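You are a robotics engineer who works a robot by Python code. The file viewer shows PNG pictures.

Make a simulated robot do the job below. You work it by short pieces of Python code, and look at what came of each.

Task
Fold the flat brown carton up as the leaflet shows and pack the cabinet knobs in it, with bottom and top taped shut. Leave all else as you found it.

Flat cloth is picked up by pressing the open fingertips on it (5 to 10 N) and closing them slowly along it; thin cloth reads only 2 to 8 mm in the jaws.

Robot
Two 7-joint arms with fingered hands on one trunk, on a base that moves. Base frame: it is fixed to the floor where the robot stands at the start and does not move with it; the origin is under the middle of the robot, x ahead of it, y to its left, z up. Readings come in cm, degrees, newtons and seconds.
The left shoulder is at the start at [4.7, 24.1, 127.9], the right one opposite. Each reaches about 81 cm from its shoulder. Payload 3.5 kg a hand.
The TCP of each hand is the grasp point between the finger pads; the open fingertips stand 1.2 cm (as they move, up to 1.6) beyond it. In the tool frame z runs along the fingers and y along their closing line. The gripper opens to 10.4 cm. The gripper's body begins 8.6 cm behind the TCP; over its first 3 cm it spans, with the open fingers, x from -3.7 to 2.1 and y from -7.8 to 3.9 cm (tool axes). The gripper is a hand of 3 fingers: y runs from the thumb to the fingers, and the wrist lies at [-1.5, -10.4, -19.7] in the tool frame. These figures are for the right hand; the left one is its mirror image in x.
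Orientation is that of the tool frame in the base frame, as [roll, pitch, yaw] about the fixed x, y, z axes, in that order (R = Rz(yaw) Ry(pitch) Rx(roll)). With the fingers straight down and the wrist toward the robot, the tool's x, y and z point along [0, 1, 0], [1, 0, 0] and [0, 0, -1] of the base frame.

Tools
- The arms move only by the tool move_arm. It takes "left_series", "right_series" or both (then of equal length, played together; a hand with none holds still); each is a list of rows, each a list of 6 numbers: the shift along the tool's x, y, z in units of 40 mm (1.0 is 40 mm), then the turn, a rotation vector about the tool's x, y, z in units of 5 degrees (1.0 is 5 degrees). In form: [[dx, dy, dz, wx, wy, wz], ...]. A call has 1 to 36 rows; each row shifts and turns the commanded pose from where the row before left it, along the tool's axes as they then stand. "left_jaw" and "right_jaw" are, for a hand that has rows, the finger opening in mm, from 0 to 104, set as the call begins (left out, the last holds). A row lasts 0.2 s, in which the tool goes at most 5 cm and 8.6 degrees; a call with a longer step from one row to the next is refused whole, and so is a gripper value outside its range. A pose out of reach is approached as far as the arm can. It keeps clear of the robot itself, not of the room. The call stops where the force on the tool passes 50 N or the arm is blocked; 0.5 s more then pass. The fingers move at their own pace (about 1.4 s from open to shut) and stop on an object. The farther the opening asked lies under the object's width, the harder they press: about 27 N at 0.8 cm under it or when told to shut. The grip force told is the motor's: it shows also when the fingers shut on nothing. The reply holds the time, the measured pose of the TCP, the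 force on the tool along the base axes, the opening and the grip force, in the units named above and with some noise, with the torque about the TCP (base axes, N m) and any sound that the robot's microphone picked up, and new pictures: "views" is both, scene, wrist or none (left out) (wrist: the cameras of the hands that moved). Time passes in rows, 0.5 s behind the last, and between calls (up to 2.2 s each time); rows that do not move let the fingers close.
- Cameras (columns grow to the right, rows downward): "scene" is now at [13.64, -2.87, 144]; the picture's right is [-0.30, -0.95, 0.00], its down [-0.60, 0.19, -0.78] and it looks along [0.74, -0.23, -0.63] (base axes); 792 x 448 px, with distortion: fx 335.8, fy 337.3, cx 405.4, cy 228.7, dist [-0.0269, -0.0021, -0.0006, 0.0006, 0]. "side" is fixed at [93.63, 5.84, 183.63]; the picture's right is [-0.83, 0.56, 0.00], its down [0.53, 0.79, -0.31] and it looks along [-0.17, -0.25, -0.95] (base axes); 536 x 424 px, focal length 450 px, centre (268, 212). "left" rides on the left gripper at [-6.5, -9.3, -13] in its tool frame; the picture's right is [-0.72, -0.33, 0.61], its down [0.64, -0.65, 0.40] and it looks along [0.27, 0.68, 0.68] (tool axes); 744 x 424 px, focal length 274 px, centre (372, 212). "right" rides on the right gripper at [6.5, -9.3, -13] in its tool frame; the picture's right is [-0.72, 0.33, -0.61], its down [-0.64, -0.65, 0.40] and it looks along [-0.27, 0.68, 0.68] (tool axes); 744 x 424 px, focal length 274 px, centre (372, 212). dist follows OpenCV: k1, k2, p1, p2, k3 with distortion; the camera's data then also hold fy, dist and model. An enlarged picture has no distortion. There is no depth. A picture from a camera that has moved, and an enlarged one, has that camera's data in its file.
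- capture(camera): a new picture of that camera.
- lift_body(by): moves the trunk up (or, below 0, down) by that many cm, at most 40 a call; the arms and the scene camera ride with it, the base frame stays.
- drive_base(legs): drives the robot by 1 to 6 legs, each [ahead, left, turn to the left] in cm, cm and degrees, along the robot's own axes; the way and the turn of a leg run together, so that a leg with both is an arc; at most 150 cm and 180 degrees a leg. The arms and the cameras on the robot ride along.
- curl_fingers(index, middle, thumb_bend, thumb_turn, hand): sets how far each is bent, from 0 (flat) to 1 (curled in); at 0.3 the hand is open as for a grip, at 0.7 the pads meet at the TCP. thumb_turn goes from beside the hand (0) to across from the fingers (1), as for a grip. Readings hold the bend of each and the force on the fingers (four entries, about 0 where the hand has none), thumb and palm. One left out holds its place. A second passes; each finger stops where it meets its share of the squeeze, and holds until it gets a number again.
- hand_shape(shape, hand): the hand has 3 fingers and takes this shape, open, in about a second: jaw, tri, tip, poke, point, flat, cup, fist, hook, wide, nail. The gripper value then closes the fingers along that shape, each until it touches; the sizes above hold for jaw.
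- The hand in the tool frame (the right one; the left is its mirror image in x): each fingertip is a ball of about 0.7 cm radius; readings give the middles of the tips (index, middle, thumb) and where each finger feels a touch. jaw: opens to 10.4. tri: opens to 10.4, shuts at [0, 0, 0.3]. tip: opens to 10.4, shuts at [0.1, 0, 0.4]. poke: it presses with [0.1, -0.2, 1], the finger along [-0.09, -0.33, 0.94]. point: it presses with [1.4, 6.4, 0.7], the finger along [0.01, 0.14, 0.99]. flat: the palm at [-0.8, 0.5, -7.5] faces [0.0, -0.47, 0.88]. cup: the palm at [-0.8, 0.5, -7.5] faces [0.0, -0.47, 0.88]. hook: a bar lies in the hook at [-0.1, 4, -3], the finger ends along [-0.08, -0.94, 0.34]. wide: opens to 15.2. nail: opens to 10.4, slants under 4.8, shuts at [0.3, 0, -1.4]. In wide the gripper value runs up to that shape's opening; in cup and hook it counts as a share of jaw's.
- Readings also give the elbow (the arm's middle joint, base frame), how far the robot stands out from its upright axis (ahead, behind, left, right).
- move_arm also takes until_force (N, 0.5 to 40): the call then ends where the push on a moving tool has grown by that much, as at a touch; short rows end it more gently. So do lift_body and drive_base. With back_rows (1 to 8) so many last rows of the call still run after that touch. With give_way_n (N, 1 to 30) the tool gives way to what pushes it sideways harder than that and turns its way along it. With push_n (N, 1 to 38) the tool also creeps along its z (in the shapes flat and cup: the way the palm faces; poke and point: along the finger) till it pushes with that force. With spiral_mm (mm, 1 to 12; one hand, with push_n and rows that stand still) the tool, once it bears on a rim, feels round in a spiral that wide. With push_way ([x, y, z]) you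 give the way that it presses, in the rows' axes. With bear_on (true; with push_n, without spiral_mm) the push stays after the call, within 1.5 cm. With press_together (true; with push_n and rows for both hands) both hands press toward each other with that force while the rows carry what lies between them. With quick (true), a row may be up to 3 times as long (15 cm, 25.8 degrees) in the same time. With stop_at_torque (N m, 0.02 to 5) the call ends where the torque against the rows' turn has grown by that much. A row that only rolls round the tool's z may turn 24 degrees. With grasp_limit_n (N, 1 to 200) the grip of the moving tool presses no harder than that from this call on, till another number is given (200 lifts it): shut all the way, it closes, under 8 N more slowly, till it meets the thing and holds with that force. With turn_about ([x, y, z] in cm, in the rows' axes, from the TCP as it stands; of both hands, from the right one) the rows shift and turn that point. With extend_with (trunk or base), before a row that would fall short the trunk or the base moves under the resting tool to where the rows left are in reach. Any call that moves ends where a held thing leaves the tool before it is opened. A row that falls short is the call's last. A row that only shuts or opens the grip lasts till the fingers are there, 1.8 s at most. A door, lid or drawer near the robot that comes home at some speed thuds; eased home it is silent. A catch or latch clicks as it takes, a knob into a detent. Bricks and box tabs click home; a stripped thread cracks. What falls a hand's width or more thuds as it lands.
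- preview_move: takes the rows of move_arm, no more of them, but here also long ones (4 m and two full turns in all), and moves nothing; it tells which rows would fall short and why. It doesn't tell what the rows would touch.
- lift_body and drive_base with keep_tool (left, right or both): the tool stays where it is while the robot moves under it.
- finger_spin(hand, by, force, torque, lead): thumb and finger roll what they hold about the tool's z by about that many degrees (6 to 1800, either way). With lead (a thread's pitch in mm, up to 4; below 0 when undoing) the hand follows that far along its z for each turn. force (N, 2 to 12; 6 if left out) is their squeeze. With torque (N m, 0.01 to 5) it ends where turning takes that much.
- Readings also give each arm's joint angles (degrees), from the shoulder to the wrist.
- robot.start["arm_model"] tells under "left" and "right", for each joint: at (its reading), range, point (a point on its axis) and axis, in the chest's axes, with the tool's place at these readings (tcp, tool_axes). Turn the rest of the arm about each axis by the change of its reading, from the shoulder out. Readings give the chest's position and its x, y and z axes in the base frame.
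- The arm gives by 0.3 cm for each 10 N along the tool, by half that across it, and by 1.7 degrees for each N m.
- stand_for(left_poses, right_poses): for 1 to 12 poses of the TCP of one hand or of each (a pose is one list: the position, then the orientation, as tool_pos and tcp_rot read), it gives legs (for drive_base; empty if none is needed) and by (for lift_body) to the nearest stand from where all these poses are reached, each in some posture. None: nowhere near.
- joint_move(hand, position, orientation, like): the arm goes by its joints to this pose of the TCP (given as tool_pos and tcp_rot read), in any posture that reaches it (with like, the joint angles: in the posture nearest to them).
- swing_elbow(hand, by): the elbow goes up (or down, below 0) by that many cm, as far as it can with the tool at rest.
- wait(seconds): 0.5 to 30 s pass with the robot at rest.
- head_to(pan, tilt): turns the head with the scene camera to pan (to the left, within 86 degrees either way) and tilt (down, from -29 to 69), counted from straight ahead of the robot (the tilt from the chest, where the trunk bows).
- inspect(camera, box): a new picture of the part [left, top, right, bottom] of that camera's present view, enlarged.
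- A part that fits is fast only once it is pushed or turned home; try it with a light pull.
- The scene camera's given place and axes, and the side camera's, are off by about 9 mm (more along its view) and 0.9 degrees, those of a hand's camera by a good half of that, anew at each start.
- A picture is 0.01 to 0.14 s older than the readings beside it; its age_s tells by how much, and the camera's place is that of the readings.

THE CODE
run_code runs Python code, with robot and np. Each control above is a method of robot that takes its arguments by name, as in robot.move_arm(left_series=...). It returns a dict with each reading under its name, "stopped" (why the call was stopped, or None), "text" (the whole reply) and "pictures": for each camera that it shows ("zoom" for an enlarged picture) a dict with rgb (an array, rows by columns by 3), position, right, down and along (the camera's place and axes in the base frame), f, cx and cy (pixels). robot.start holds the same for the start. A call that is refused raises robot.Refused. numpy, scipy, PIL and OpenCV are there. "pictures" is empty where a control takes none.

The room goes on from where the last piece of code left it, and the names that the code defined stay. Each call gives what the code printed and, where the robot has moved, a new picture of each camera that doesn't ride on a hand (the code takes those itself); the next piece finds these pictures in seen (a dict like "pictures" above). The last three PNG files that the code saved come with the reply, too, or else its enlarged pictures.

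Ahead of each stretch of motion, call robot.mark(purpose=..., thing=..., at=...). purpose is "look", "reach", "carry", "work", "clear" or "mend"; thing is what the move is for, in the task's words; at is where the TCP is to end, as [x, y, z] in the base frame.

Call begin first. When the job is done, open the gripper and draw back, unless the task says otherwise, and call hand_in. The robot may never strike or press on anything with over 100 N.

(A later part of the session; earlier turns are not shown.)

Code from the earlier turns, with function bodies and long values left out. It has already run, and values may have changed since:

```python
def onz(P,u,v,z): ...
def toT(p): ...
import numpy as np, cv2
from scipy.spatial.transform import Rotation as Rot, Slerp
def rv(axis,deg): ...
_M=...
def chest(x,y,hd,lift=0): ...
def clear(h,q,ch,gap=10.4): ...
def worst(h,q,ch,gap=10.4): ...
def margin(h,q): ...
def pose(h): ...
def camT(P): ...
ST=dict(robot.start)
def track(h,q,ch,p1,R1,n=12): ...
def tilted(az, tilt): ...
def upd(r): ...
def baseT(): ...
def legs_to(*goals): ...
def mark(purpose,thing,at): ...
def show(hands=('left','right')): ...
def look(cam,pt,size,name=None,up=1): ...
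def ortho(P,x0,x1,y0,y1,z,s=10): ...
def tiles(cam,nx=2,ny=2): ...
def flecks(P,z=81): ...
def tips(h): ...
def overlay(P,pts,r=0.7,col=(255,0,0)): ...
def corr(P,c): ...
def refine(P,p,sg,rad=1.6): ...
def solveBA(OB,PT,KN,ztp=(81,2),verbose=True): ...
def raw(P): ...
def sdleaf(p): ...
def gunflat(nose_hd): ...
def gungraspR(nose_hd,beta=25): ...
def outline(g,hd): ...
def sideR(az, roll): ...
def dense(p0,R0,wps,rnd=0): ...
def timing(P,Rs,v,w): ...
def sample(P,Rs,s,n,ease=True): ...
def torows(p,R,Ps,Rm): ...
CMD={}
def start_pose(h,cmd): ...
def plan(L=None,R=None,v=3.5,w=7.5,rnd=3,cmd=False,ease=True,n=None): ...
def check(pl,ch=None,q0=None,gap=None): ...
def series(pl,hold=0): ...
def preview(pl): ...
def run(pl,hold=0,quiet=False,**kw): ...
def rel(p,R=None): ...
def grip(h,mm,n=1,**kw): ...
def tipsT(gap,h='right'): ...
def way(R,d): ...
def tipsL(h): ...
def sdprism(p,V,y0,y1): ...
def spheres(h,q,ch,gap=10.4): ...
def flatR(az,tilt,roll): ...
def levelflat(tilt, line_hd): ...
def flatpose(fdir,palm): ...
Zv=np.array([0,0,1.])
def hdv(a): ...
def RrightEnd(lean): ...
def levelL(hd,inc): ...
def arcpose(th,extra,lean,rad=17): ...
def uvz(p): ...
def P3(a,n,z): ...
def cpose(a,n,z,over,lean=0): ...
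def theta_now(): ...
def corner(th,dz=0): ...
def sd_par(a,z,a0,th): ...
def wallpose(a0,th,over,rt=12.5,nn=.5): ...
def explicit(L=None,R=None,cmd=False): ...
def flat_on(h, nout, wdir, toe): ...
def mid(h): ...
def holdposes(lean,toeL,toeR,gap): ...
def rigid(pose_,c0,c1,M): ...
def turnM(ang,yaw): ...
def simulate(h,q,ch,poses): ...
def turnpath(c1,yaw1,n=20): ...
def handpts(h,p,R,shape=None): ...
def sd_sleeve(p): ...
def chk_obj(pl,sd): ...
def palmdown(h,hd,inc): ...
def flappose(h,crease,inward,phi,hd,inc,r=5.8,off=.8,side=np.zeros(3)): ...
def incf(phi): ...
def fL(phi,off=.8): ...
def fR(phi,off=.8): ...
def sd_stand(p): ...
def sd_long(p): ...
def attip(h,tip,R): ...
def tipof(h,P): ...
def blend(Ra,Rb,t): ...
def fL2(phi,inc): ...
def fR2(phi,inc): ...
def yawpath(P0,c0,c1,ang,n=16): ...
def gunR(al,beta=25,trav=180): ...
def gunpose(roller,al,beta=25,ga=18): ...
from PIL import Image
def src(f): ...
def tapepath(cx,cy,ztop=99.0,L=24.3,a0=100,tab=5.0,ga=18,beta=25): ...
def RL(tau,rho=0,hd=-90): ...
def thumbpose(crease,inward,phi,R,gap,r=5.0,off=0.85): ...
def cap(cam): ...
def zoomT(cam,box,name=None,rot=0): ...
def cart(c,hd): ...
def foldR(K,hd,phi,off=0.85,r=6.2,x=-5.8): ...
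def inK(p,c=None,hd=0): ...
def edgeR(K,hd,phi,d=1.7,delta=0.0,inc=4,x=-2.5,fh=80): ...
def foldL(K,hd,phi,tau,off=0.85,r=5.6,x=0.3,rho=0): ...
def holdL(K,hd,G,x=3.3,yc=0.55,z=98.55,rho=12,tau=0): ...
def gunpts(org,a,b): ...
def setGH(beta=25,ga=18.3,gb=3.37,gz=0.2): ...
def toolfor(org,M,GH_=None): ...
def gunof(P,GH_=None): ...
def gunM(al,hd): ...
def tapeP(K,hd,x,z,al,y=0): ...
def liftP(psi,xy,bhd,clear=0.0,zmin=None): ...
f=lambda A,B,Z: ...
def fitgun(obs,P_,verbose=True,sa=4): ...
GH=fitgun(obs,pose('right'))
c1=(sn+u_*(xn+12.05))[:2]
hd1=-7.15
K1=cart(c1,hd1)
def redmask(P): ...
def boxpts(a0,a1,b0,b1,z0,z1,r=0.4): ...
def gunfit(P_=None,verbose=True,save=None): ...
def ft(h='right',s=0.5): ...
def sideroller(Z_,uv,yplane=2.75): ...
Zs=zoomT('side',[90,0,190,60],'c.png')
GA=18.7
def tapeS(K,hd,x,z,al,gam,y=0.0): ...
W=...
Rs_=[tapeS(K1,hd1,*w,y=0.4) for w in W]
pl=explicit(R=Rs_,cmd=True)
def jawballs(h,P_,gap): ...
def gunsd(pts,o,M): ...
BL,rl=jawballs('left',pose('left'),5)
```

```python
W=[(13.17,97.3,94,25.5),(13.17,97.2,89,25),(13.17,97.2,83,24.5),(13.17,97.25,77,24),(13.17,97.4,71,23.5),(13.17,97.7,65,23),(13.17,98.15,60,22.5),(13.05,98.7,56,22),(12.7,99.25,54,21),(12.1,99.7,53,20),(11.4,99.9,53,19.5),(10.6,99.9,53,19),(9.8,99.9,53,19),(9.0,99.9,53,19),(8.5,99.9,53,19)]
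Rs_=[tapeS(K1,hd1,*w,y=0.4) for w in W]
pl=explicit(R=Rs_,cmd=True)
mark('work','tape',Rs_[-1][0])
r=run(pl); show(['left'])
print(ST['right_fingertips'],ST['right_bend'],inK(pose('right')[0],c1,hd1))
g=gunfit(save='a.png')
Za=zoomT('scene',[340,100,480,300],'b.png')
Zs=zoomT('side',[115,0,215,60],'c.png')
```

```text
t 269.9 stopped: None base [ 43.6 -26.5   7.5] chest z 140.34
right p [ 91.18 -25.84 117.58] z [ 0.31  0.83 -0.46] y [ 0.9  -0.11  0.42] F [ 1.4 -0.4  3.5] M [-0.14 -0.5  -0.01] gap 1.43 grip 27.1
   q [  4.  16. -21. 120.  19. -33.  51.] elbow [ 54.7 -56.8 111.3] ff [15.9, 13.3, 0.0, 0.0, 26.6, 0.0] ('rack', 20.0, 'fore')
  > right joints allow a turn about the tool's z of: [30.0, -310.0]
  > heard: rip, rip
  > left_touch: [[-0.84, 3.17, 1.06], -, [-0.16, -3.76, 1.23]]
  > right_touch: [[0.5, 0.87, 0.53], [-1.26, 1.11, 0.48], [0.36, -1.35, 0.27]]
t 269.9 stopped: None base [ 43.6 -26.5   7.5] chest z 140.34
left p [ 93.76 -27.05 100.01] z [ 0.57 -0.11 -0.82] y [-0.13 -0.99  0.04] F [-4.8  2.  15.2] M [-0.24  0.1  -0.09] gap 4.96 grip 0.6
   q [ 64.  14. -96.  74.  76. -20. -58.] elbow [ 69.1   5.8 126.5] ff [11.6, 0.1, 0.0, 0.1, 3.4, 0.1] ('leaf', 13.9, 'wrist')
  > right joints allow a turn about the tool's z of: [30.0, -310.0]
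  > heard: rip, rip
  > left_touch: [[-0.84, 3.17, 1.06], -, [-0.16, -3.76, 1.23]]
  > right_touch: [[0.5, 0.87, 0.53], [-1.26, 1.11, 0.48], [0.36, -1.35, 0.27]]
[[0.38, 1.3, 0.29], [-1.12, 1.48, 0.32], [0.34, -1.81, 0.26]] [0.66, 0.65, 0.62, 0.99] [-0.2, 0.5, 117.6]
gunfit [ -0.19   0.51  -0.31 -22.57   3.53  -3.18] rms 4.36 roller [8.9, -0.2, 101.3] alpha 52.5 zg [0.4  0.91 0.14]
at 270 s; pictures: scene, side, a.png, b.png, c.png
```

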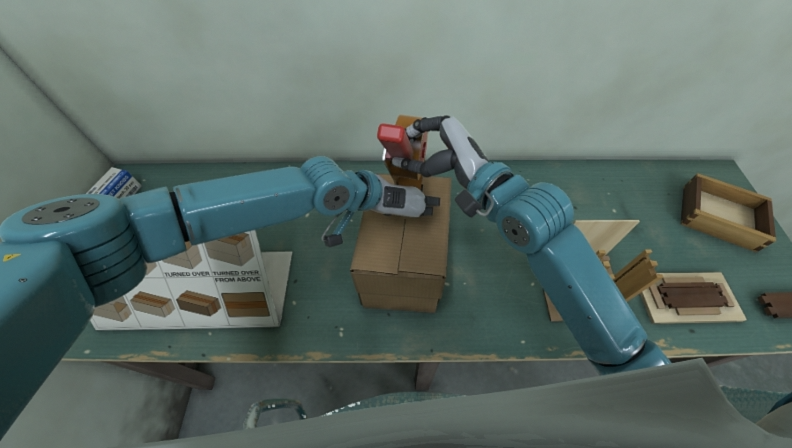

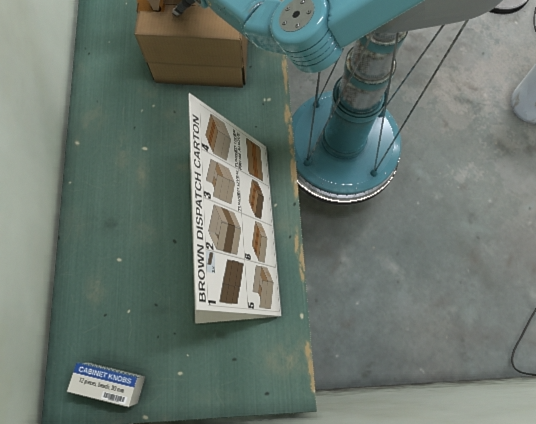

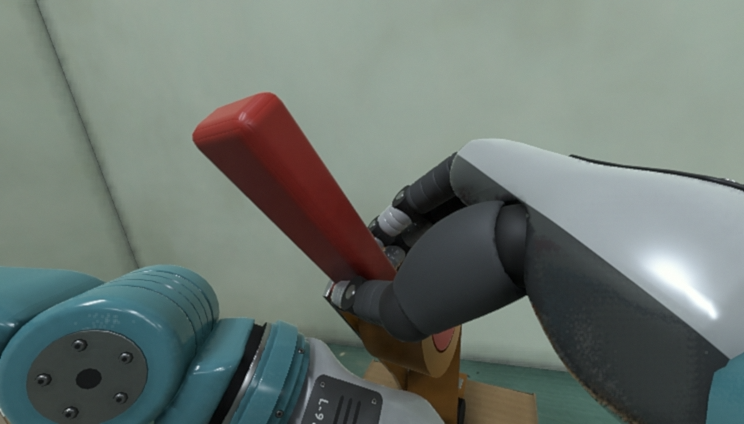

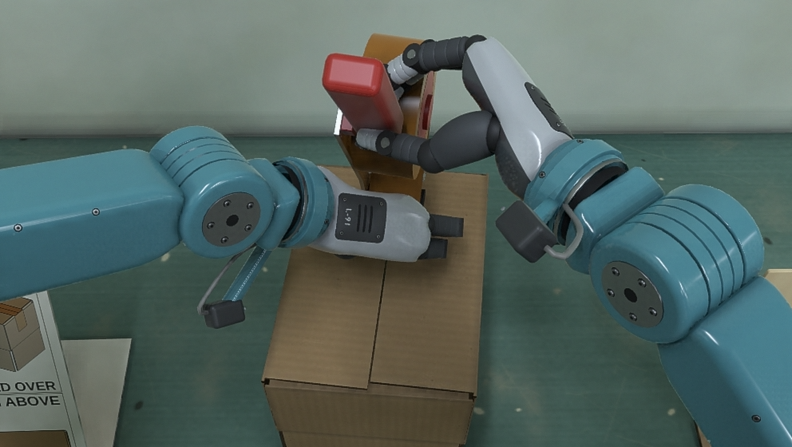

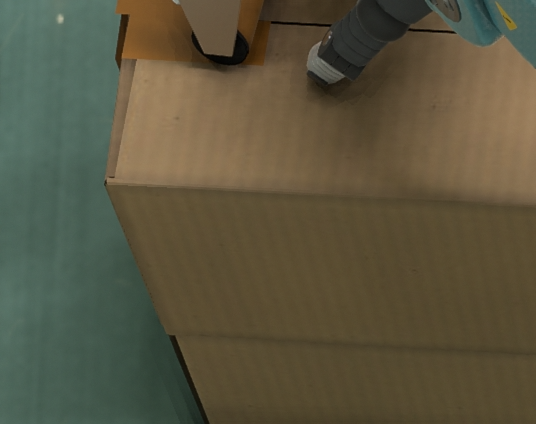

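```python
print('roller',sideroller(Zs,(220,44)))
pL,RLc=pose('left'); CMD['left']=(pL+np.array([0.3,0.6,-0.8]),CMD['left'][1]); off_=CMD['left'][0]-pL
Rside=RL(25,25,hd1-90)
def sideL(z): return (K1(-3.5,6.8,z)-Rside@tipsT(0,'left')[2]+off_*np.array([1,1,0]),Rside)
u_=hdv(hd1); v_=hdv(hd1+90); pc=CMD['left'][0]
WP=[(pc+Zv*1.2,RLc),(pc+Zv*2.4-u_*2.0+v_*0.5,RLc),(sideL(101.6)[0],Rside),sideL(100.2)]
pl=plan(L=WP,cmd=True,v=1.6,w=5,rnd=0.75); check(pl,gap=0.5)
BR,rr=jawballs('right',pose('right'),2)
for P_ in zip(pl['left'][2],pl['left'][3]):
    BL,rl=jawballs('left',(P_[0]-off_*0.5,P_[1]),2.5); dh=(np.linalg.norm(BL[:,None]-BR[None],axis=2)-rl[:,None]-rr[None]).min()
    print(inK(P_[0],c1,hd1),'hands',round(dh,1),'gun',round((gunsd(BL,K1(8.3,0.2,100.04),gunM(53,hd1))-rl).min(),1))
BL,rl=jawballs('left',(sideL(99.6)[0]-off_*np.array([1,1,0]),Rside),0)
print('min y of left hand',np.round([inK(b,c1,hd1)[1]-r_ for b,r_ in zip(BL,rl)],1))
```

```text
roller [7.2, 2.8, 100.6]
left 9 rows; ik err 0.01 worst ('leaf', 3.2, 'wrist', 8) q [  47.   30.  -73.   77.  125.  -37. -108.] elbow [ 61.6  13.3 121.9]
[2.7, 0.3, 100.0] hands 3.2 gun 1.8
[1.7, 0.5, 101.1] hands 3.1 gun 2.2
[0.5, 1.2, 101.6] hands 3.2 gun 2.9
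[-0.3, 2.4, 101.7] hands 4.2 gun 3.4
[-1.2, 3.6, 101.8] hands 4.6 gun 3.8
[-2.0, 4.8, 102.0] hands 5.5 gun 4.3
[-2.8, 6.0, 102.1] hands 6.6 gun 4.8
[-3.4, 6.9, 101.5] hands 7.9 gun 5.6
[-3.4, 6.9, 100.7] hands 8.4 gun 5.8
min y of left hand [ 4.6  3.9  3.9  5.1  6.1  4.9  4.3  4.3  5.4  6.4  5.9  8.   9.6 12.   8.7 12.6 16.5 18.5 16.2 19.1]
at 270 s; pictures: none, as the robot has not moved
```

```python
Rside=RL(25,29,hd1-90)
def sideL(z): return (K1(-4.0,6.8,z)-Rside@tipsT(0,'left')[2]+off_*np.array([1,1,0]),Rside)
WP=[(pc+Zv*1.2,RLc),(pc+Zv*2.4-u_*2.0+v_*0.5,RLc),(sideL(101.4)[0],Rside),sideL(100.0)]
pl=plan(L=WP,cmd=True,v=1.6,w=5,rnd=0.75); check(pl,gap=0.5)
mark('work','carton',sideL(99.6)[0])
# first rows lift the tips clear before the jaw has closed much
r=run(pl,left_jaw=0,grasp_limit_n=15); show(['right'])
print([inK(t,c1,hd1) for t in tips('left')])
Za=zoomT('scene',[340,100,480,300],'b.png')
Zs=zoomT('side',[115,0,265,90],'c.png')
```

```text
left 9 rows; ik err 0.01 worst ('leaf', 4.0, 'wrist', 8) q [  44.   32.  -72.   80.  124.  -32. -111.] elbow [ 60.3  13.9 121.1]
t 271.0 stopped: stopped in row 4 (left hand): the held thing left the tool; the commanded pose is now the measured one base [ 43.6 -26.5   7.5] chest z 140.35
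left p [ 93.12 -26.51 100.82] z [ 0.56 -0.13 -0.81] y [-0.14 -0.99  0.06] F [0.2 0.3 0.8] M [ 0.01 -0.02  0.  ] gap 1.8 grip 15.1
   q [ 65.  17. -96.  78.  76. -20. -58.] elbow [ 68.8   7.1 126.6] ff [0.0, 0.0, 0.0, 0.0, 0.0, 0.1] ('leaf', 13.5, 'wrist')
  > left joints allow a turn about the tool's z of: [50.0, -60.0]
  > stopped in row 4 (left hand): the held thing left the tool; the commanded pose is now the measured one
  > right_touch: [[0.51, 0.9, 0.43], [-1.12, 0.91, 0.43], [0.48, -1.25, 0.34]]
t 271.0 stopped: stopped in row 4 (left hand): the held thing left the tool; the commanded pose is now the measured one base [ 43.6 -26.5   7.5] chest z 140.35
right p [ 91.4  -26.03 117.96] z [ 0.31  0.83 -0.46] y [ 0.9  -0.11  0.43] F [-0.3  0.3  0.7] M [-0.04 -0.24  0.01] gap 1.43 grip 27.1
   q [  5.  16. -21. 121.  20. -33.  51.] elbow [ 54.8 -56.8 111.2] ff [15.2, 11.3, 0.0, 0.1, 25.4, 0.0] ('rack', 19.8, 'fore')
  > left joints allow a turn about the tool's z of: [50.0, -60.0]
  > stopped in row 4 (left hand): the held thing left the tool; the commanded pose is now the measured one
  > right_touch: [[0.51, 0.9, 0.43], [-1.12, 0.91, 0.43], [0.48, -1.25, 0.34]]
[[1.5, -0.6, 100.5], [2.8, -1.1, 101.3], [1.7, 0.5, 100.9]]
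at 272 s; pictures: scene, side, b.png, c.png
```

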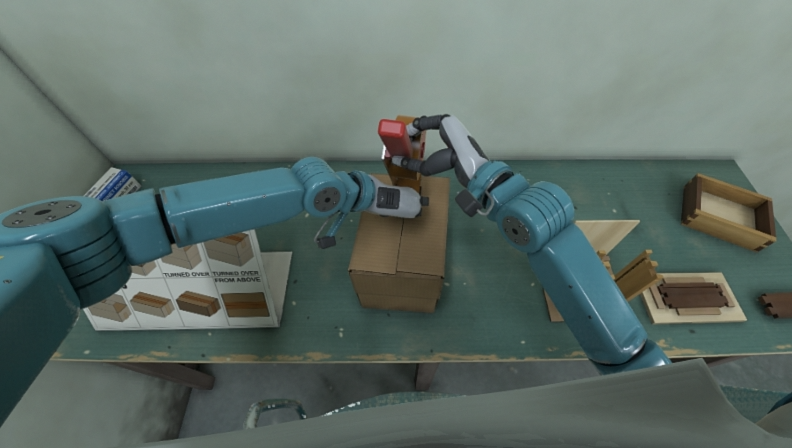

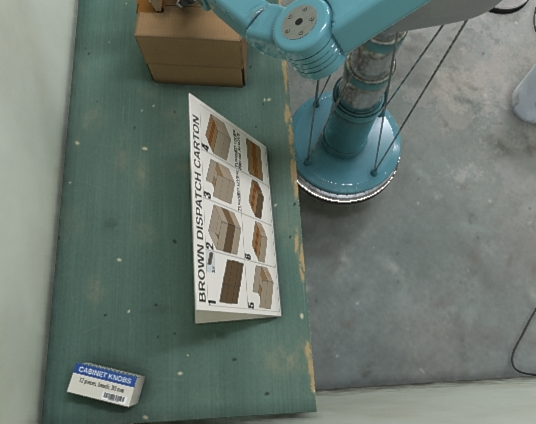

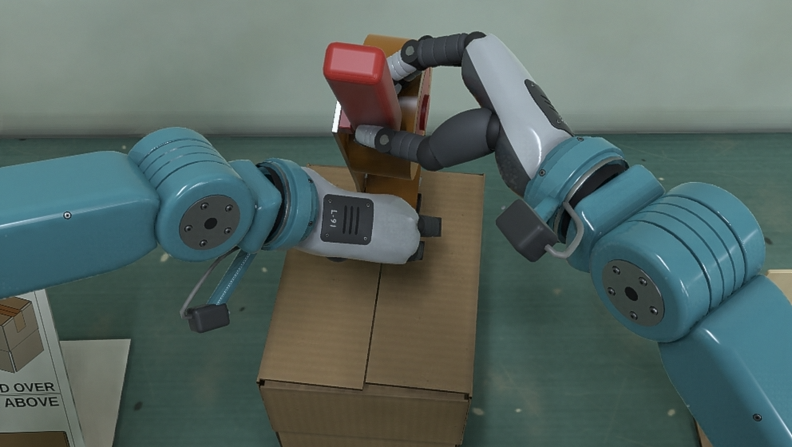

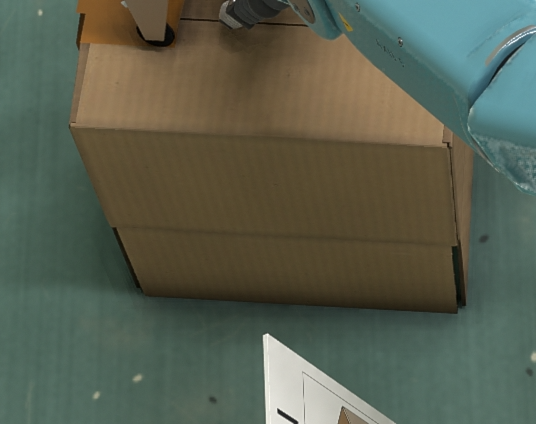

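```python
pL,RLc=pose('left')
def sideL(z): return (K1(-4.0,6.9,z)-Rside@tipsT(0,'left')[2],Rside)
WP=[(pL+Zv*0.8-u_*1.0+v_*0.8,RLc),(sideL(101.5)[0],Rside),sideL(100.5)]
pl=plan(L=WP,v=1.7,w=5.5,rnd=0.75); check(pl,gap=0.5)
mark('work','carton',sideL(99.6)[0])
r=run(pl,quiet=True); print(r['stopped'],[inK(t,c1,hd1) for t in tips('left')])
pc,Rc_=CMD['left']
pl=explicit(L=[(pc-Zv*d,Rc_) for d in (0.4,0.8,1.1,1.4,1.7,2.0,2.3)],cmd=True)
r=run(pl,until_force=12); show(['right'])
print([inK(t,c1,hd1) for t in tips('left')])
Za=zoomT('scene',[340,100,480,300],'b.png')
Pl=cap('left'); Image.fromarray(Pl['rgb']).save('c.png')
g=gunfit(save='a.png')
```

```text
left 7 rows; ik err 0.01 worst ('leaf', 4.7, 'wrist', 6) q [  44.   33.  -72.   83.  123.  -31. -108.] elbow [ 60.4  14.2 121.3]
None [[-4.6, 5.8, 100.5], [-3.2, 6.4, 101.5], [-4.2, 6.6, 100.7]]
t 275.2 stopped: stopped in row 6 (left hand): the force on the tool changed by as much as was asked; the commanded pose now lies on the row's line, as far along as the tool got base [ 43.6 -26.5   7.5] chest z 140.35
left p [ 87.97 -19.53  99.99] z [ 0.44 -0.43 -0.79] y [-0.11 -0.9   0.43] F [ 0.8 -0.2  2.1] M [-0.02  0.01  0.01] gap 0.01 grip 14.8
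   q [  41.   31.  -68.   81.  121.  -33. -110.] elbow [ 59.7  13.6 120.1] ff [0.0, 0.1, 0.0, 0.0, 0.0, 0.0] ('leaf', 4.1, 'wrist')
  > left joints allow a turn about the tool's z of: [240.0, -180.0]
  > stopped in row 6 (left hand): the force on the tool changed by as much as was asked; the commanded pose now lies on the row's line, as far along as the tool got
  > right_touch: [[0.52, 0.86, 0.37], [-1.31, 1.17, 0.4], [0.0, -1.25, 0.24]]
t 275.2 stopped: stopped in row 6 (left hand): the force on the tool changed by as much as was asked; the commanded pose now lies on the row's line, as far along as the tool got base [ 43.6 -26.5   7.5] chest z 140.35
right p [ 91.35 -25.95 117.69] z [ 0.31  0.83 -0.46] y [ 0.9  -0.11  0.42] F [-0.1 -0.3  1.3] M [ 0.   -0.1   0.01] gap 1.49 grip 26.8
   q [  5.  17. -21. 120.  20. -33.  51.] elbow [ 54.6 -57.1 111.1] ff [12.6, 14.0, 0.0, 0.1, 26.3, 0.0] ('rack', 19.8, 'fore')
  > left joints allow a turn about the tool's z of: [240.0, -180.0]
  > stopped in row 6 (left hand): the force on the tool changed by as much as was asked; the commanded pose now lies on the row's line, as far along as the tool got
  > right_touch: [[0.52, 0.86, 0.37], [-1.31, 1.17, 0.4], [0.0, -1.25, 0.24]]
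[[-4.6, 5.6, 99.6], [-3.1, 6.3, 100.5], [-4.1, 6.6, 99.8]]
gunfit [-0.44 -0.16  0.02  1.24  4.1  -9.88] rms 1.23 roller [7.2, -0.5, 100.1] alpha 57.2 zg [ 0.04  1.   -0.07]
at 275 s; pictures: scene, side, b.png, c.png, a.png
```

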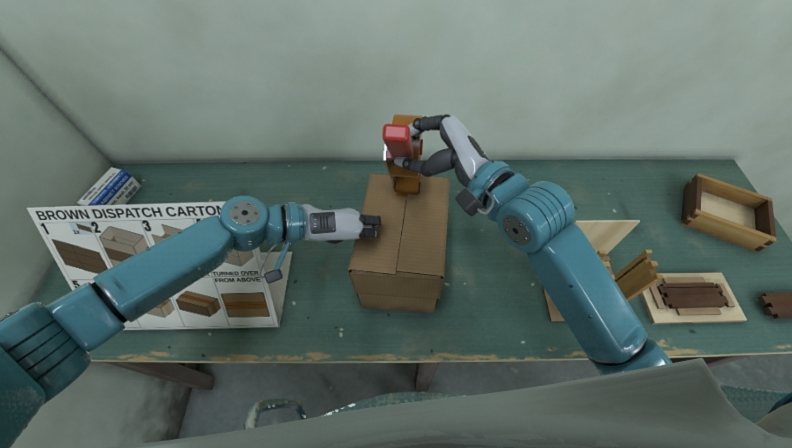

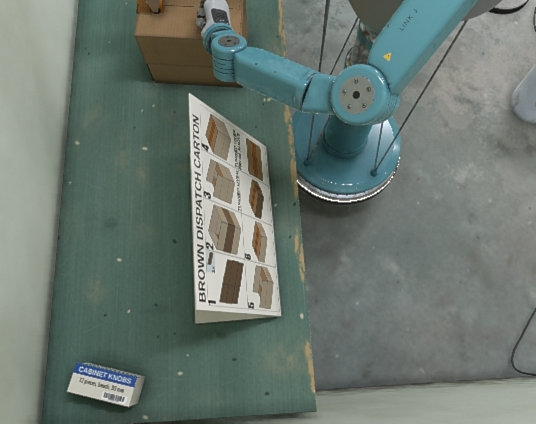

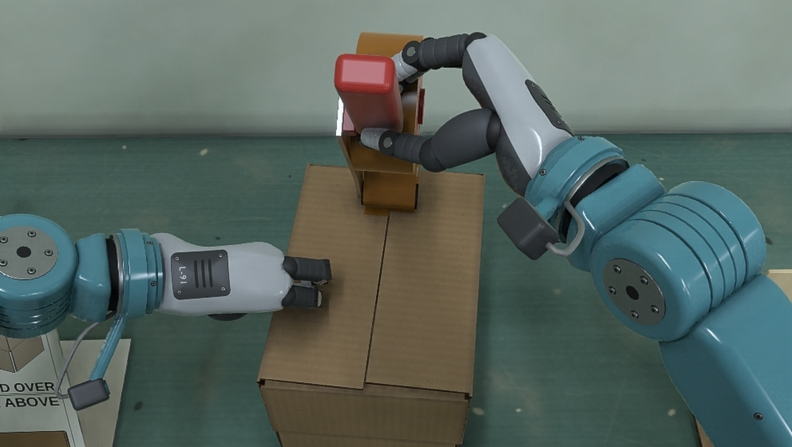

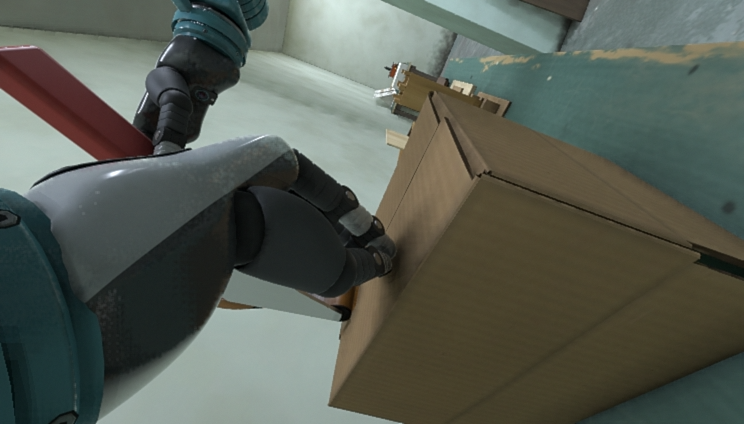

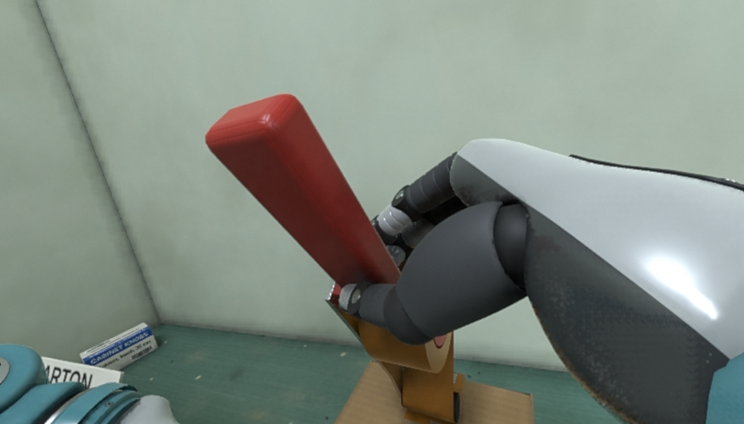

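```python
sn=onz(Za,364,385,98.87); sf=onz(Za,388,215,98.87); nl=onz(Za,260,381,98.6); nr=onz(Za,471,396,98.6); fl_=onz(Za,309,165,98.8); fr_=onz(Za,484,175,98.8)
print([inK(p_,c1,hd1) for p_ in (sn,sf,nl,nr,fl_,fr_)])
def nearpath(K,hd,aw=33,gw=-28,y=0.6):
    W=[(x,100.0,a,gm) for x,a,gm in ((4,52,19),(0,48,18),(-4,44,16),(-8,40,12),(-11,37,4))]
    W+=[(-12.6,99.7,35,-6),(-13.2,99.0,34,-16),(-13.42,98.0,aw,gw+4),(-13.42,96,aw,gw),(-13.42,93.3,aw,gw),(-13.42,93.3,42,gw),(-13.42,93.3,50,gw),(-13.6,93.3,58,gw)]
    return [tapeS(K,hd,*w,y=y) for w in W]
ps=nearpath(K1,hd1)
qR=np.array(ST['right_joint angles']); qL=np.array(ST['left_joint angles'])
bx,by,bh=baseT()
for dx,dy,lift in ((0,0,12),(-6,0,12),(-9,0,12),(-9,0,8),(-12,0,8),(-12,0,4),(-9,-4,8),(-9,4,8)):
    ch=chest(bx+dx,by+dy,bh,lift)
    q,e=track('right',qR,ch,*pose('right'))[:2]; q2,e2=track('left',qL,ch,*pose('left'))[:2]
    out=simulate('right',q,ch,ps)
    P_=ps[9]; cam=P_[0]+P_[1]@np.array([6.5,-9.3,-13]); wr=P_[0]+P_[1]@np.array([-1.5,-10.4,-19.7]); he_=K1(-13.42,0,93.3)+gunM(33,hd1)@np.array([29,3.37,0])
    d=lambda p_: round(float(np.hypot(p_[0]-bx-dx,p_[1]-by-dy)),1)
    print(dx,dy,lift,'L',round(e2,2),np.round(q2)[3],'R',round(e,2),np.round(out[0]),out[1],'dist cam/wrist/handle',d(cam),d(wr),d(he_))
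print(np.round(cam,1),np.round(wr,1),np.round(he_,1)); print(_M['right']['rng'])
```

```text
[[-11.8, 0.3, 98.9], [5.8, 0.3, 98.9], [-12.3, 8.7, 98.6], [-11.6, -8.4, 98.6], [11.1, 8.7, 98.8], [11.8, -8.4, 98.8]]
0 0 12 L 0.0 86.0 R 0.0 [-33.   9. -27. 113. -17.  36.  29.] {'step': 18, 'margin': 8, 'err': 0.01, 'min6': 6, 'worst': ('table', 15.7, 'wrist')} dist cam/wrist/handle 8.0 15.7 12.9
-6 0 12 L 0.01 68.0 R 0.0 [-23.  10. -26. 110. -13.  31.  32.] {'step': 17, 'margin': 14, 'err': 0.01, 'min6': 1, 'worst': ('table', 15.7, 'wrist')} dist cam/wrist/handle 13.8 20.0 18.6
-9 0 12 L 0.0 57.0 R 0.0 [-17.  11. -26. 107. -10.  29.  32.] {'step': 17, 'margin': 17, 'err': 0.01, 'min6': 4, 'worst': ('table', 15.7, 'wrist')} dist cam/wrist/handle 16.8 22.5 21.6
-9 0 8 L 0.0 66.0 R 0.0 [-19.  11. -26. 116. -15.  21.  37.] {'step': 17, 'margin': 10, 'err': 0.01, 'min6': 5, 'worst': ('table', 15.7, 'wrist')} dist cam/wrist/handle 16.8 22.5 21.6
-12 0 8 L 0.0 53.0 R 0.0 [-13.  12. -26. 113. -12.  20.  37.] {'step': 17, 'margin': 13, 'err': 0.01, 'min6': 2, 'worst': ('table', 15.7, 'wrist')} dist cam/wrist/handle 19.8 25.0 24.5
-12 0 4 L 0.0 62.0 R 0.0 [-12.  12. -26. 121. -16.  12.  42.] {'step': 17, 'margin': 7, 'err': 0.01, 'min6': 7, 'worst': ('table', 15.7, 'wrist')} dist cam/wrist/handle 19.8 25.0 24.5
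-9 -4 8 L 0.0 65.0 R 0.0 [-17.   4. -29. 113. -22.  21.  38.] {'step': 17, 'margin': 14, 'err': 0.01, 'min6': 4, 'worst': ('table', 15.7, 'wrist')} dist cam/wrist/handle 16.8 20.6 22.8
-9 4 8 L 0.0 66.0 R 0.0 [-20.  18. -23. 119.  -7.  24.  35.] {'step': 17, 'margin': 7, 'err': 0.01, 'min6': 7, 'worst': ('table', 15.7, 'wrist')} dist cam/wrist/handle 17.7 24.8 21.1
[ 51.3 -28.5  96.9] [ 53.5 -38.7  95.9] [ 55.6 -21.9 111.9]
[[ -66.  170.]
 [ -23.  147.]
 [-147.  147.]
 [   2.  144.]
 [-164.  164.]
 [-115.  115.]
 [-172.  172.]]
at 275 s; pictures: none, as the robot has not moved
```

```python
pL0_,pR0_=pose('left')[0].copy(),pose('right')[0].copy()
mark('work','tape',pR0_)
lg=legs_to((bx-11,by+0.5,bh)); print(lg)
upd(robot.drive_base(legs=lg,keep_tool='both')); show()
print(pose('left')[0]-pL0_,pose('right')[0]-pR0_,[inK(t,c1,hd1) for t in tips('left')])
g=gunfit(save='a.png')
Za=zoomT('scene',[340,80,480,260],'b.png')
```

```text
[[-10.8, 1.9, 0.0]]
t 278.1 stopped: None base [ 32.8 -25.8   7.3] chest z 140.28
left p [ 88.   -19.49  99.98] z [ 0.43 -0.43 -0.79] y [-0.11 -0.9   0.42] F [-1.1  1.   2.8] M [-0.02  0.06 -0.03] gap 0.01 grip 15.4
   q [  53.    8.  -59.   34.  125.  -53. -125.] elbow [ 56.7   3.1 122.8] ff [0.0, 0.1, 0.0, 0.0, 0.0, 0.0] ('leaf', 4.1, 'wrist')
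right p [ 91.41 -26.07 117.77] z [ 0.31  0.83 -0.46] y [ 0.9  -0.11  0.42] F [ 0.   1.2 -0.2] M [-0.01 -0.04 -0.03] gap 1.48 grip 26.5
   q [ 24.  20. -25.  97.  33. -26.  47.] elbow [ 53.3 -56.6 114.9] ff [12.4, 13.6, 0.0, 0.0, 26.2, 0.0] ('rack', 21.7, 'fore')
  > right_touch: [[0.51, 0.95, 0.46], [-1.32, 1.24, 0.42], [-0.02, -1.22, 0.14]]
[ 0.02  0.04 -0.01] [ 0.06 -0.12  0.08] [[-4.6, 5.7, 99.6], [-3.1, 6.4, 100.5], [-4.1, 6.4, 99.8]]
gunfit [ -0.46  -0.17   0.06   1.2    4.57 -10.23] rms 1.3 roller [7.3, -0.5, 100.2] alpha 56.9 zg [ 0.04  1.   -0.06]
at 278 s; pictures: scene, side, a.png, b.png
```

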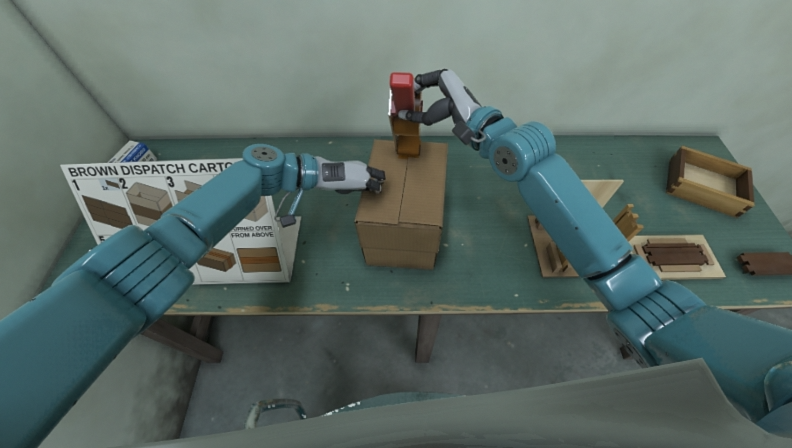

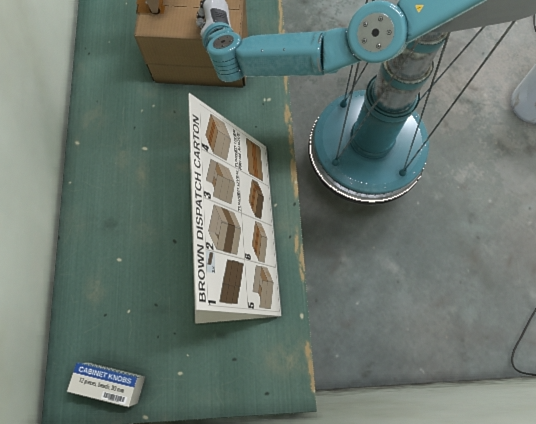

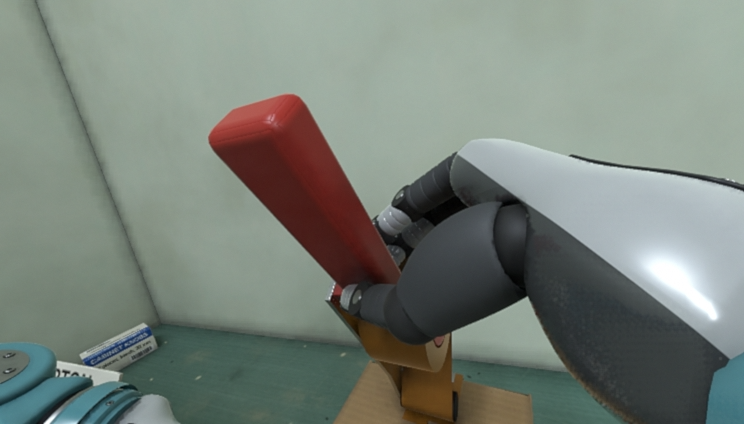

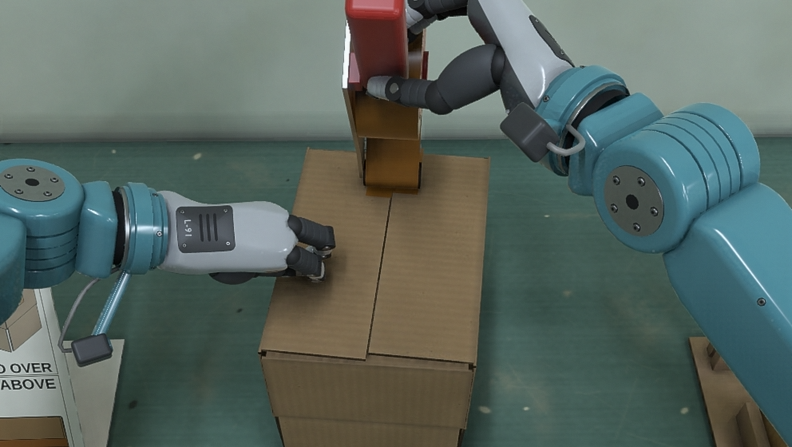

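```python
pL,RLc=pose('left'); pR,RRc=pose('right')
print(np.round(tapeS(K1,hd1,7.3,100.1,57,15,0.35)[0]-pR,2),np.degrees(Rot.from_matrix(tapeS(K1,hd1,7.3,100.1,57,15,0.35)[1].T@RRc).magnitude()))
W=[(7.3,56,18),(7.3,55,21),(6.8,54.5,22),(5.6,53.5,22),(4.0,52,22),(2.2,50.5,22),(0.4,49,22),(-1.4,47.5,22),(-3.2,46,22),(-5.0,44.5,22),(-6.8,43,22),(-8.3,41.5,22),(-9.2,41,22)]
Rs_=[tapeS(K1,hd1,x,100.1,a,gm,0.4) for x,a,gm in W]
Ls=[(pL+v_*0.5*min(1,(i+1)/1.5)-Zv*np.interp(i,[0,1,2],[0,0.3,0.5]),RLc) for i in range(len(W))]
pl=explicit(L=Ls,R=Rs_); check(pl,gap=2)
mark('work','tape',Rs_[-1][0])
r=run(pl)
print(ST['right_fingertips'],ST['right_bend'],inK(pose('right')[0],c1,hd1))
g=gunfit(save='a.png')
Za=zoomT('scene',[340,100,480,280],'b.png')
Pl=cap('left'); Image.fromarray(Pl['rgb']).save('c.png')
```

```text
[-0.13  0.26 -0.15] 1.0886190990113622
left 13 rows; ik err 0.01 worst ('leaf', 3.6, 'wrist', 2) q [  53.    7.  -58.   31.  125.  -55. -127.] elbow [ 56.7   2.9 122.7]
right 13 rows; ik err 0.01 worst ('rack', 22.1, 'fore', 0) q [-16.  12. -25. 129.   4. -19.  45.] elbow [ 32.6 -55.1 111.1]
t 281.2 stopped: None base [ 32.8 -25.8   7.3] chest z 140.35
left p [ 88.09 -19.12 100.04] z [ 0.44 -0.43 -0.79] y [-0.11 -0.9   0.43] F [-2.   0.2 10.3] M [-0.06  0.06 -0.04] gap 0.01 grip 16.1
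   q [  53.    7.  -58.   32.  125.  -55. -127.] elbow [ 56.6   2.7 122.6] ff [0.1, 0.0, 0.0, 0.1, 0.0, 0.1] ('leaf', 3.9, 'wrist')
right p [ 70.3  -23.31 115.04] z [ 0.38  0.82 -0.43] y [ 0.83 -0.1   0.55] F [ 0.7 -0.3  0.2] M [ 0.02 -0.3  -0.02] gap 1.41 grip 27.0
   q [-17.  11. -25. 129.   5. -18.  43.] elbow [ 32.7 -54.8 111.2] ff [11.7, 15.4, 0.0, 0.0, 26.7, 0.0] ('rack', 31.2, 'wrist')
  > left joints allow a turn about the tool's z of: [10.0, -140.0]
  > right joints allow a turn about the tool's z of: [10.0, -290.0]
  > heard: rip, rip
  > right_touch: [[0.51, 0.79, 0.41], [-1.33, 1.28, 0.64], [-0.18, -1.26, 0.14]]
[[0.69, 1.29, 0.33], [-1.12, 1.72, 0.4], [-0.31, -1.82, 0.26]] [0.67, 0.62, 0.62, 1.0] [-21.2, 0.4, 115.0]
gunfit [ -0.12   1.18  -0.38 -25.62   7.47 -13.09] rms 7.22 roller [-6.7, 0.3, 103.0] alpha 33.2 zg [0.29 0.93 0.22]
at 281 s; pictures: scene, side, a.png, b.png, c.png
```

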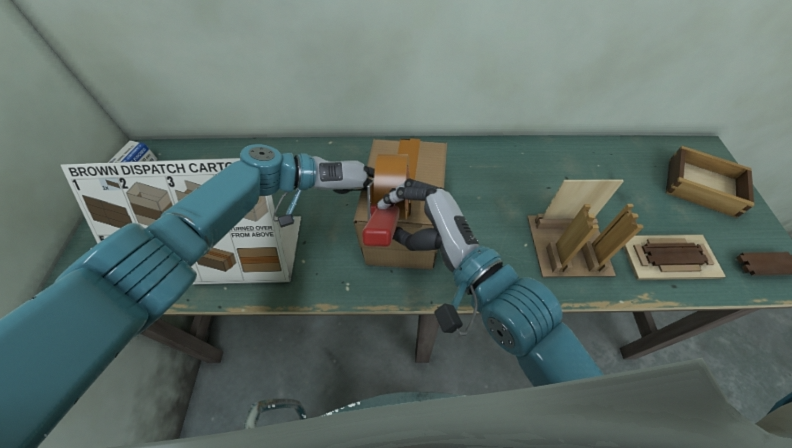

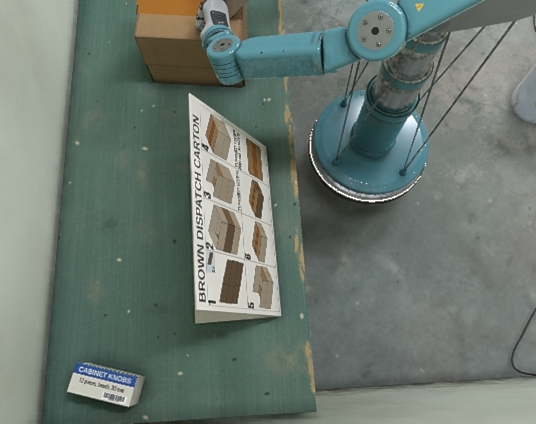

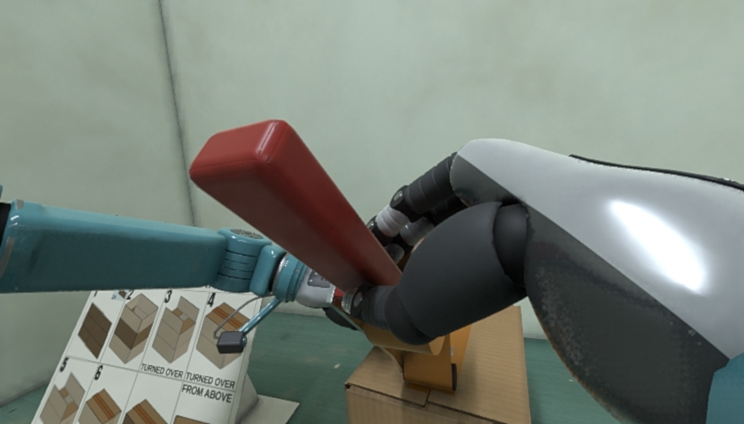

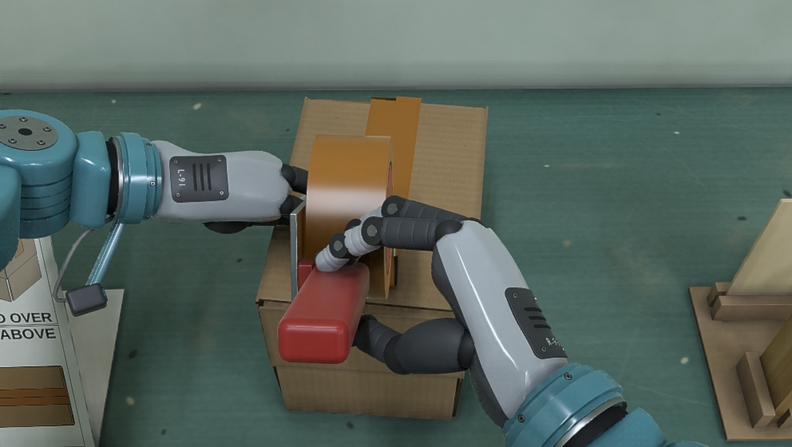

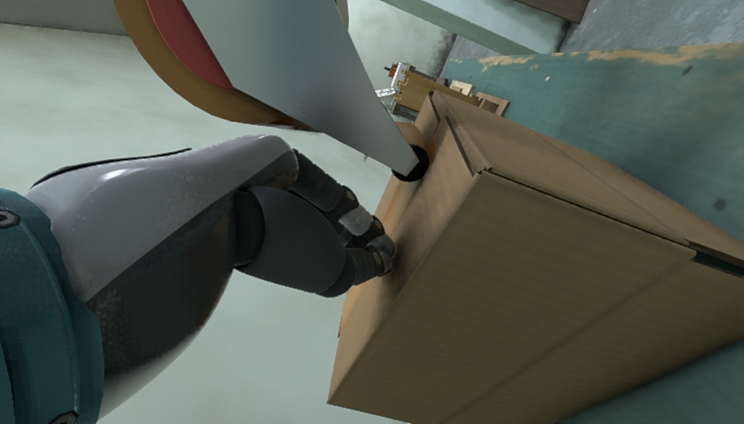

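```python
def leftside(uv,P_=None,yplane=3.0):
    P_=P_ or cap('left'); a=onz(P_,*uv,95.0); b=onz(P_,*uv,100.0); ya=(a[:2]-c1)@v_[:2]; yb=(b[:2]-c1)@v_[:2]
    t=(yplane-ya)/(yb-ya); return inK(a+(b-a)*t,c1,hd1)
print('roller',leftside((410,163),Pl),'corner',leftside((483,172),Pl,8.6),'blade',leftside((366,157),Pl))
W=[(-9.9,40,22),(-10.8,38.5,22),(-11.5,37,21),(-11.8,36,15),(-11.8,35.5,8),(-11.8,35,1),(-11.8,34.5,-6),(-11.8,34,-12),(-11.8,34,-17),(-11.8,34,-20)]
Rs_=[tapeS(K1,hd1,x,100.1,a,gm,0.4) for x,a,gm in W]
pl=explicit(R=Rs_,cmd=True); check(pl,gap=2); preview(pl)
mark('work','tape',Rs_[-1][0])
r=run(pl,hold=2)
print(ST['right_fingertips'],ST['right_bend'],inK(pose('right')[0],c1,hd1),np.round(toT(np.array(ST['right_mean force'])),2))
Pr=cap('right'); Image.fromarray(Pr['rgb']).save('a.png')
Pl=cap('left'); Image.fromarray(Pl['rgb']).save('c.png')
Zl=zoomT('left',[300,40,560,240],'b.png')
```

```text
roller [-9.3, 3.0, 99.9] corner [-12.3, 8.6, 98.2] blade [-8.6, 3.0, 102.5]
right 10 rows; ik err 0.0 worst ('table', 22.4, 'wrist', 9) q [-18.  12. -27. 104. -13.  42.  24.] elbow [ 31.9 -55.  111.3]
every row is in reach
right fingertips at the last pose, as now bent (base frame): [[45.9, -52.3, 114.6], [46.6, -53.9, 114.9], [45.8, -52.9, 111.5]]
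t 284.1 stopped: None base [ 32.8 -25.8   7.3] chest z 140.35
right p [ 66.15 -22.45 113.29] z [ 0.61  0.79 -0.08] y [ 0.15 -0.01  0.99] F [-0.  -0.6 -3.6] M [ 0.04  0.28 -0.04] gap 1.34 grip 26.6
   q [-18.  12. -28. 104. -12.  41.  24.] elbow [ 31.7 -55.2 111.2] ff [20.6, 10.1, 0.0, 0.0, 34.2, 0.0] ('table', 22.4, 'wrist')
  > right joints allow a turn about the tool's z of: [40.0, -180.0]
  > heard: rip
  > left_touch: [[-0.64, 0.33, 0.66], -, -]
  > right_touch: [[0.35, 1.29, 0.39], [-0.88, 0.5, 0.24], [0.8, -1.08, 0.24]]
[[0.29, 1.6, 0.43], [-1.08, 0.88, 0.22], [0.97, -1.43, 0.2]] [0.63, 0.7, 0.63, 0.97] [-25.4, 0.8, 113.3] [-0.02 -0.02 -4.09]
at 284 s; pictures: scene, side, a.png, c.png, b.png
```

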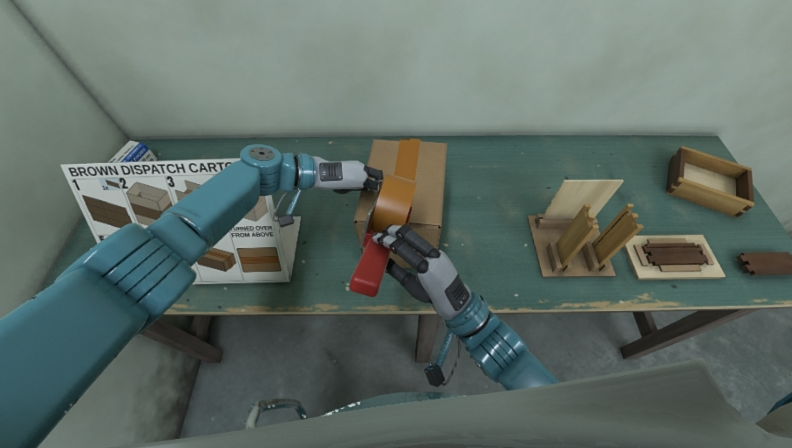

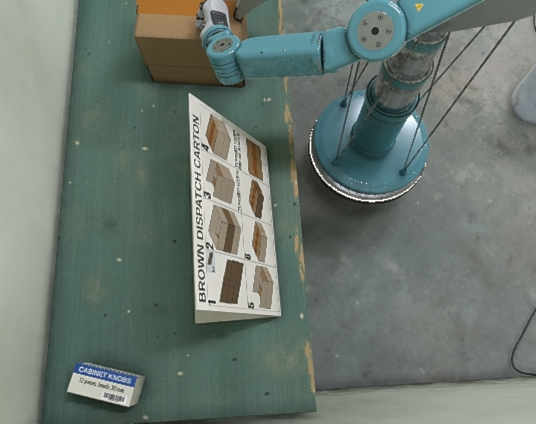

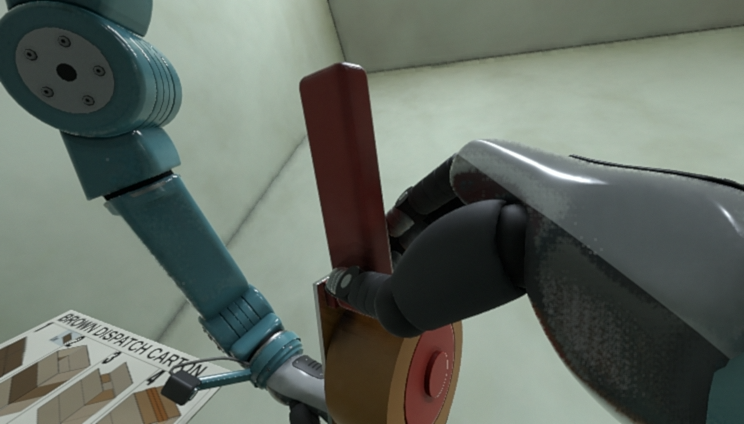

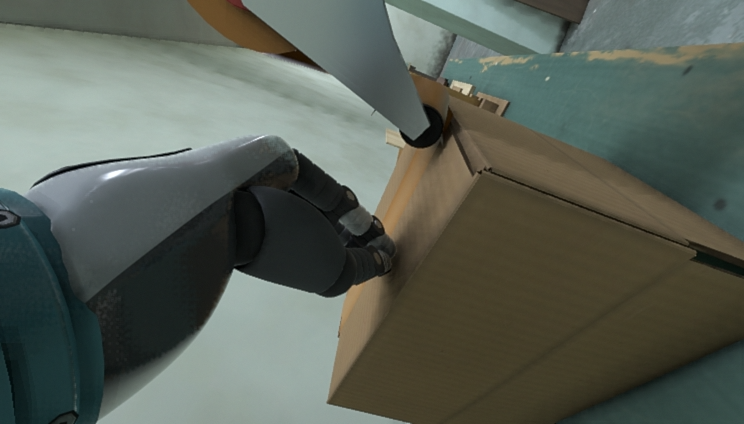

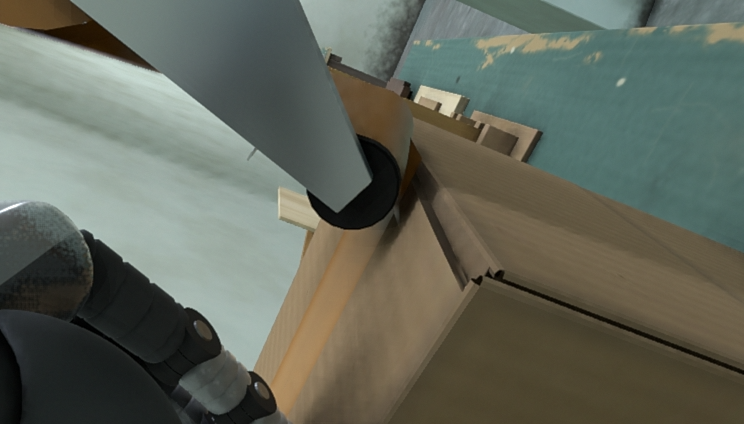

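```python
Za=zoomT('scene',[330,165,470,305],'a.png')
Zs=zoomT('side',[190,0,320,80],'b.png')
```

```text
at 284 s; pictures: a.png, b.png
```

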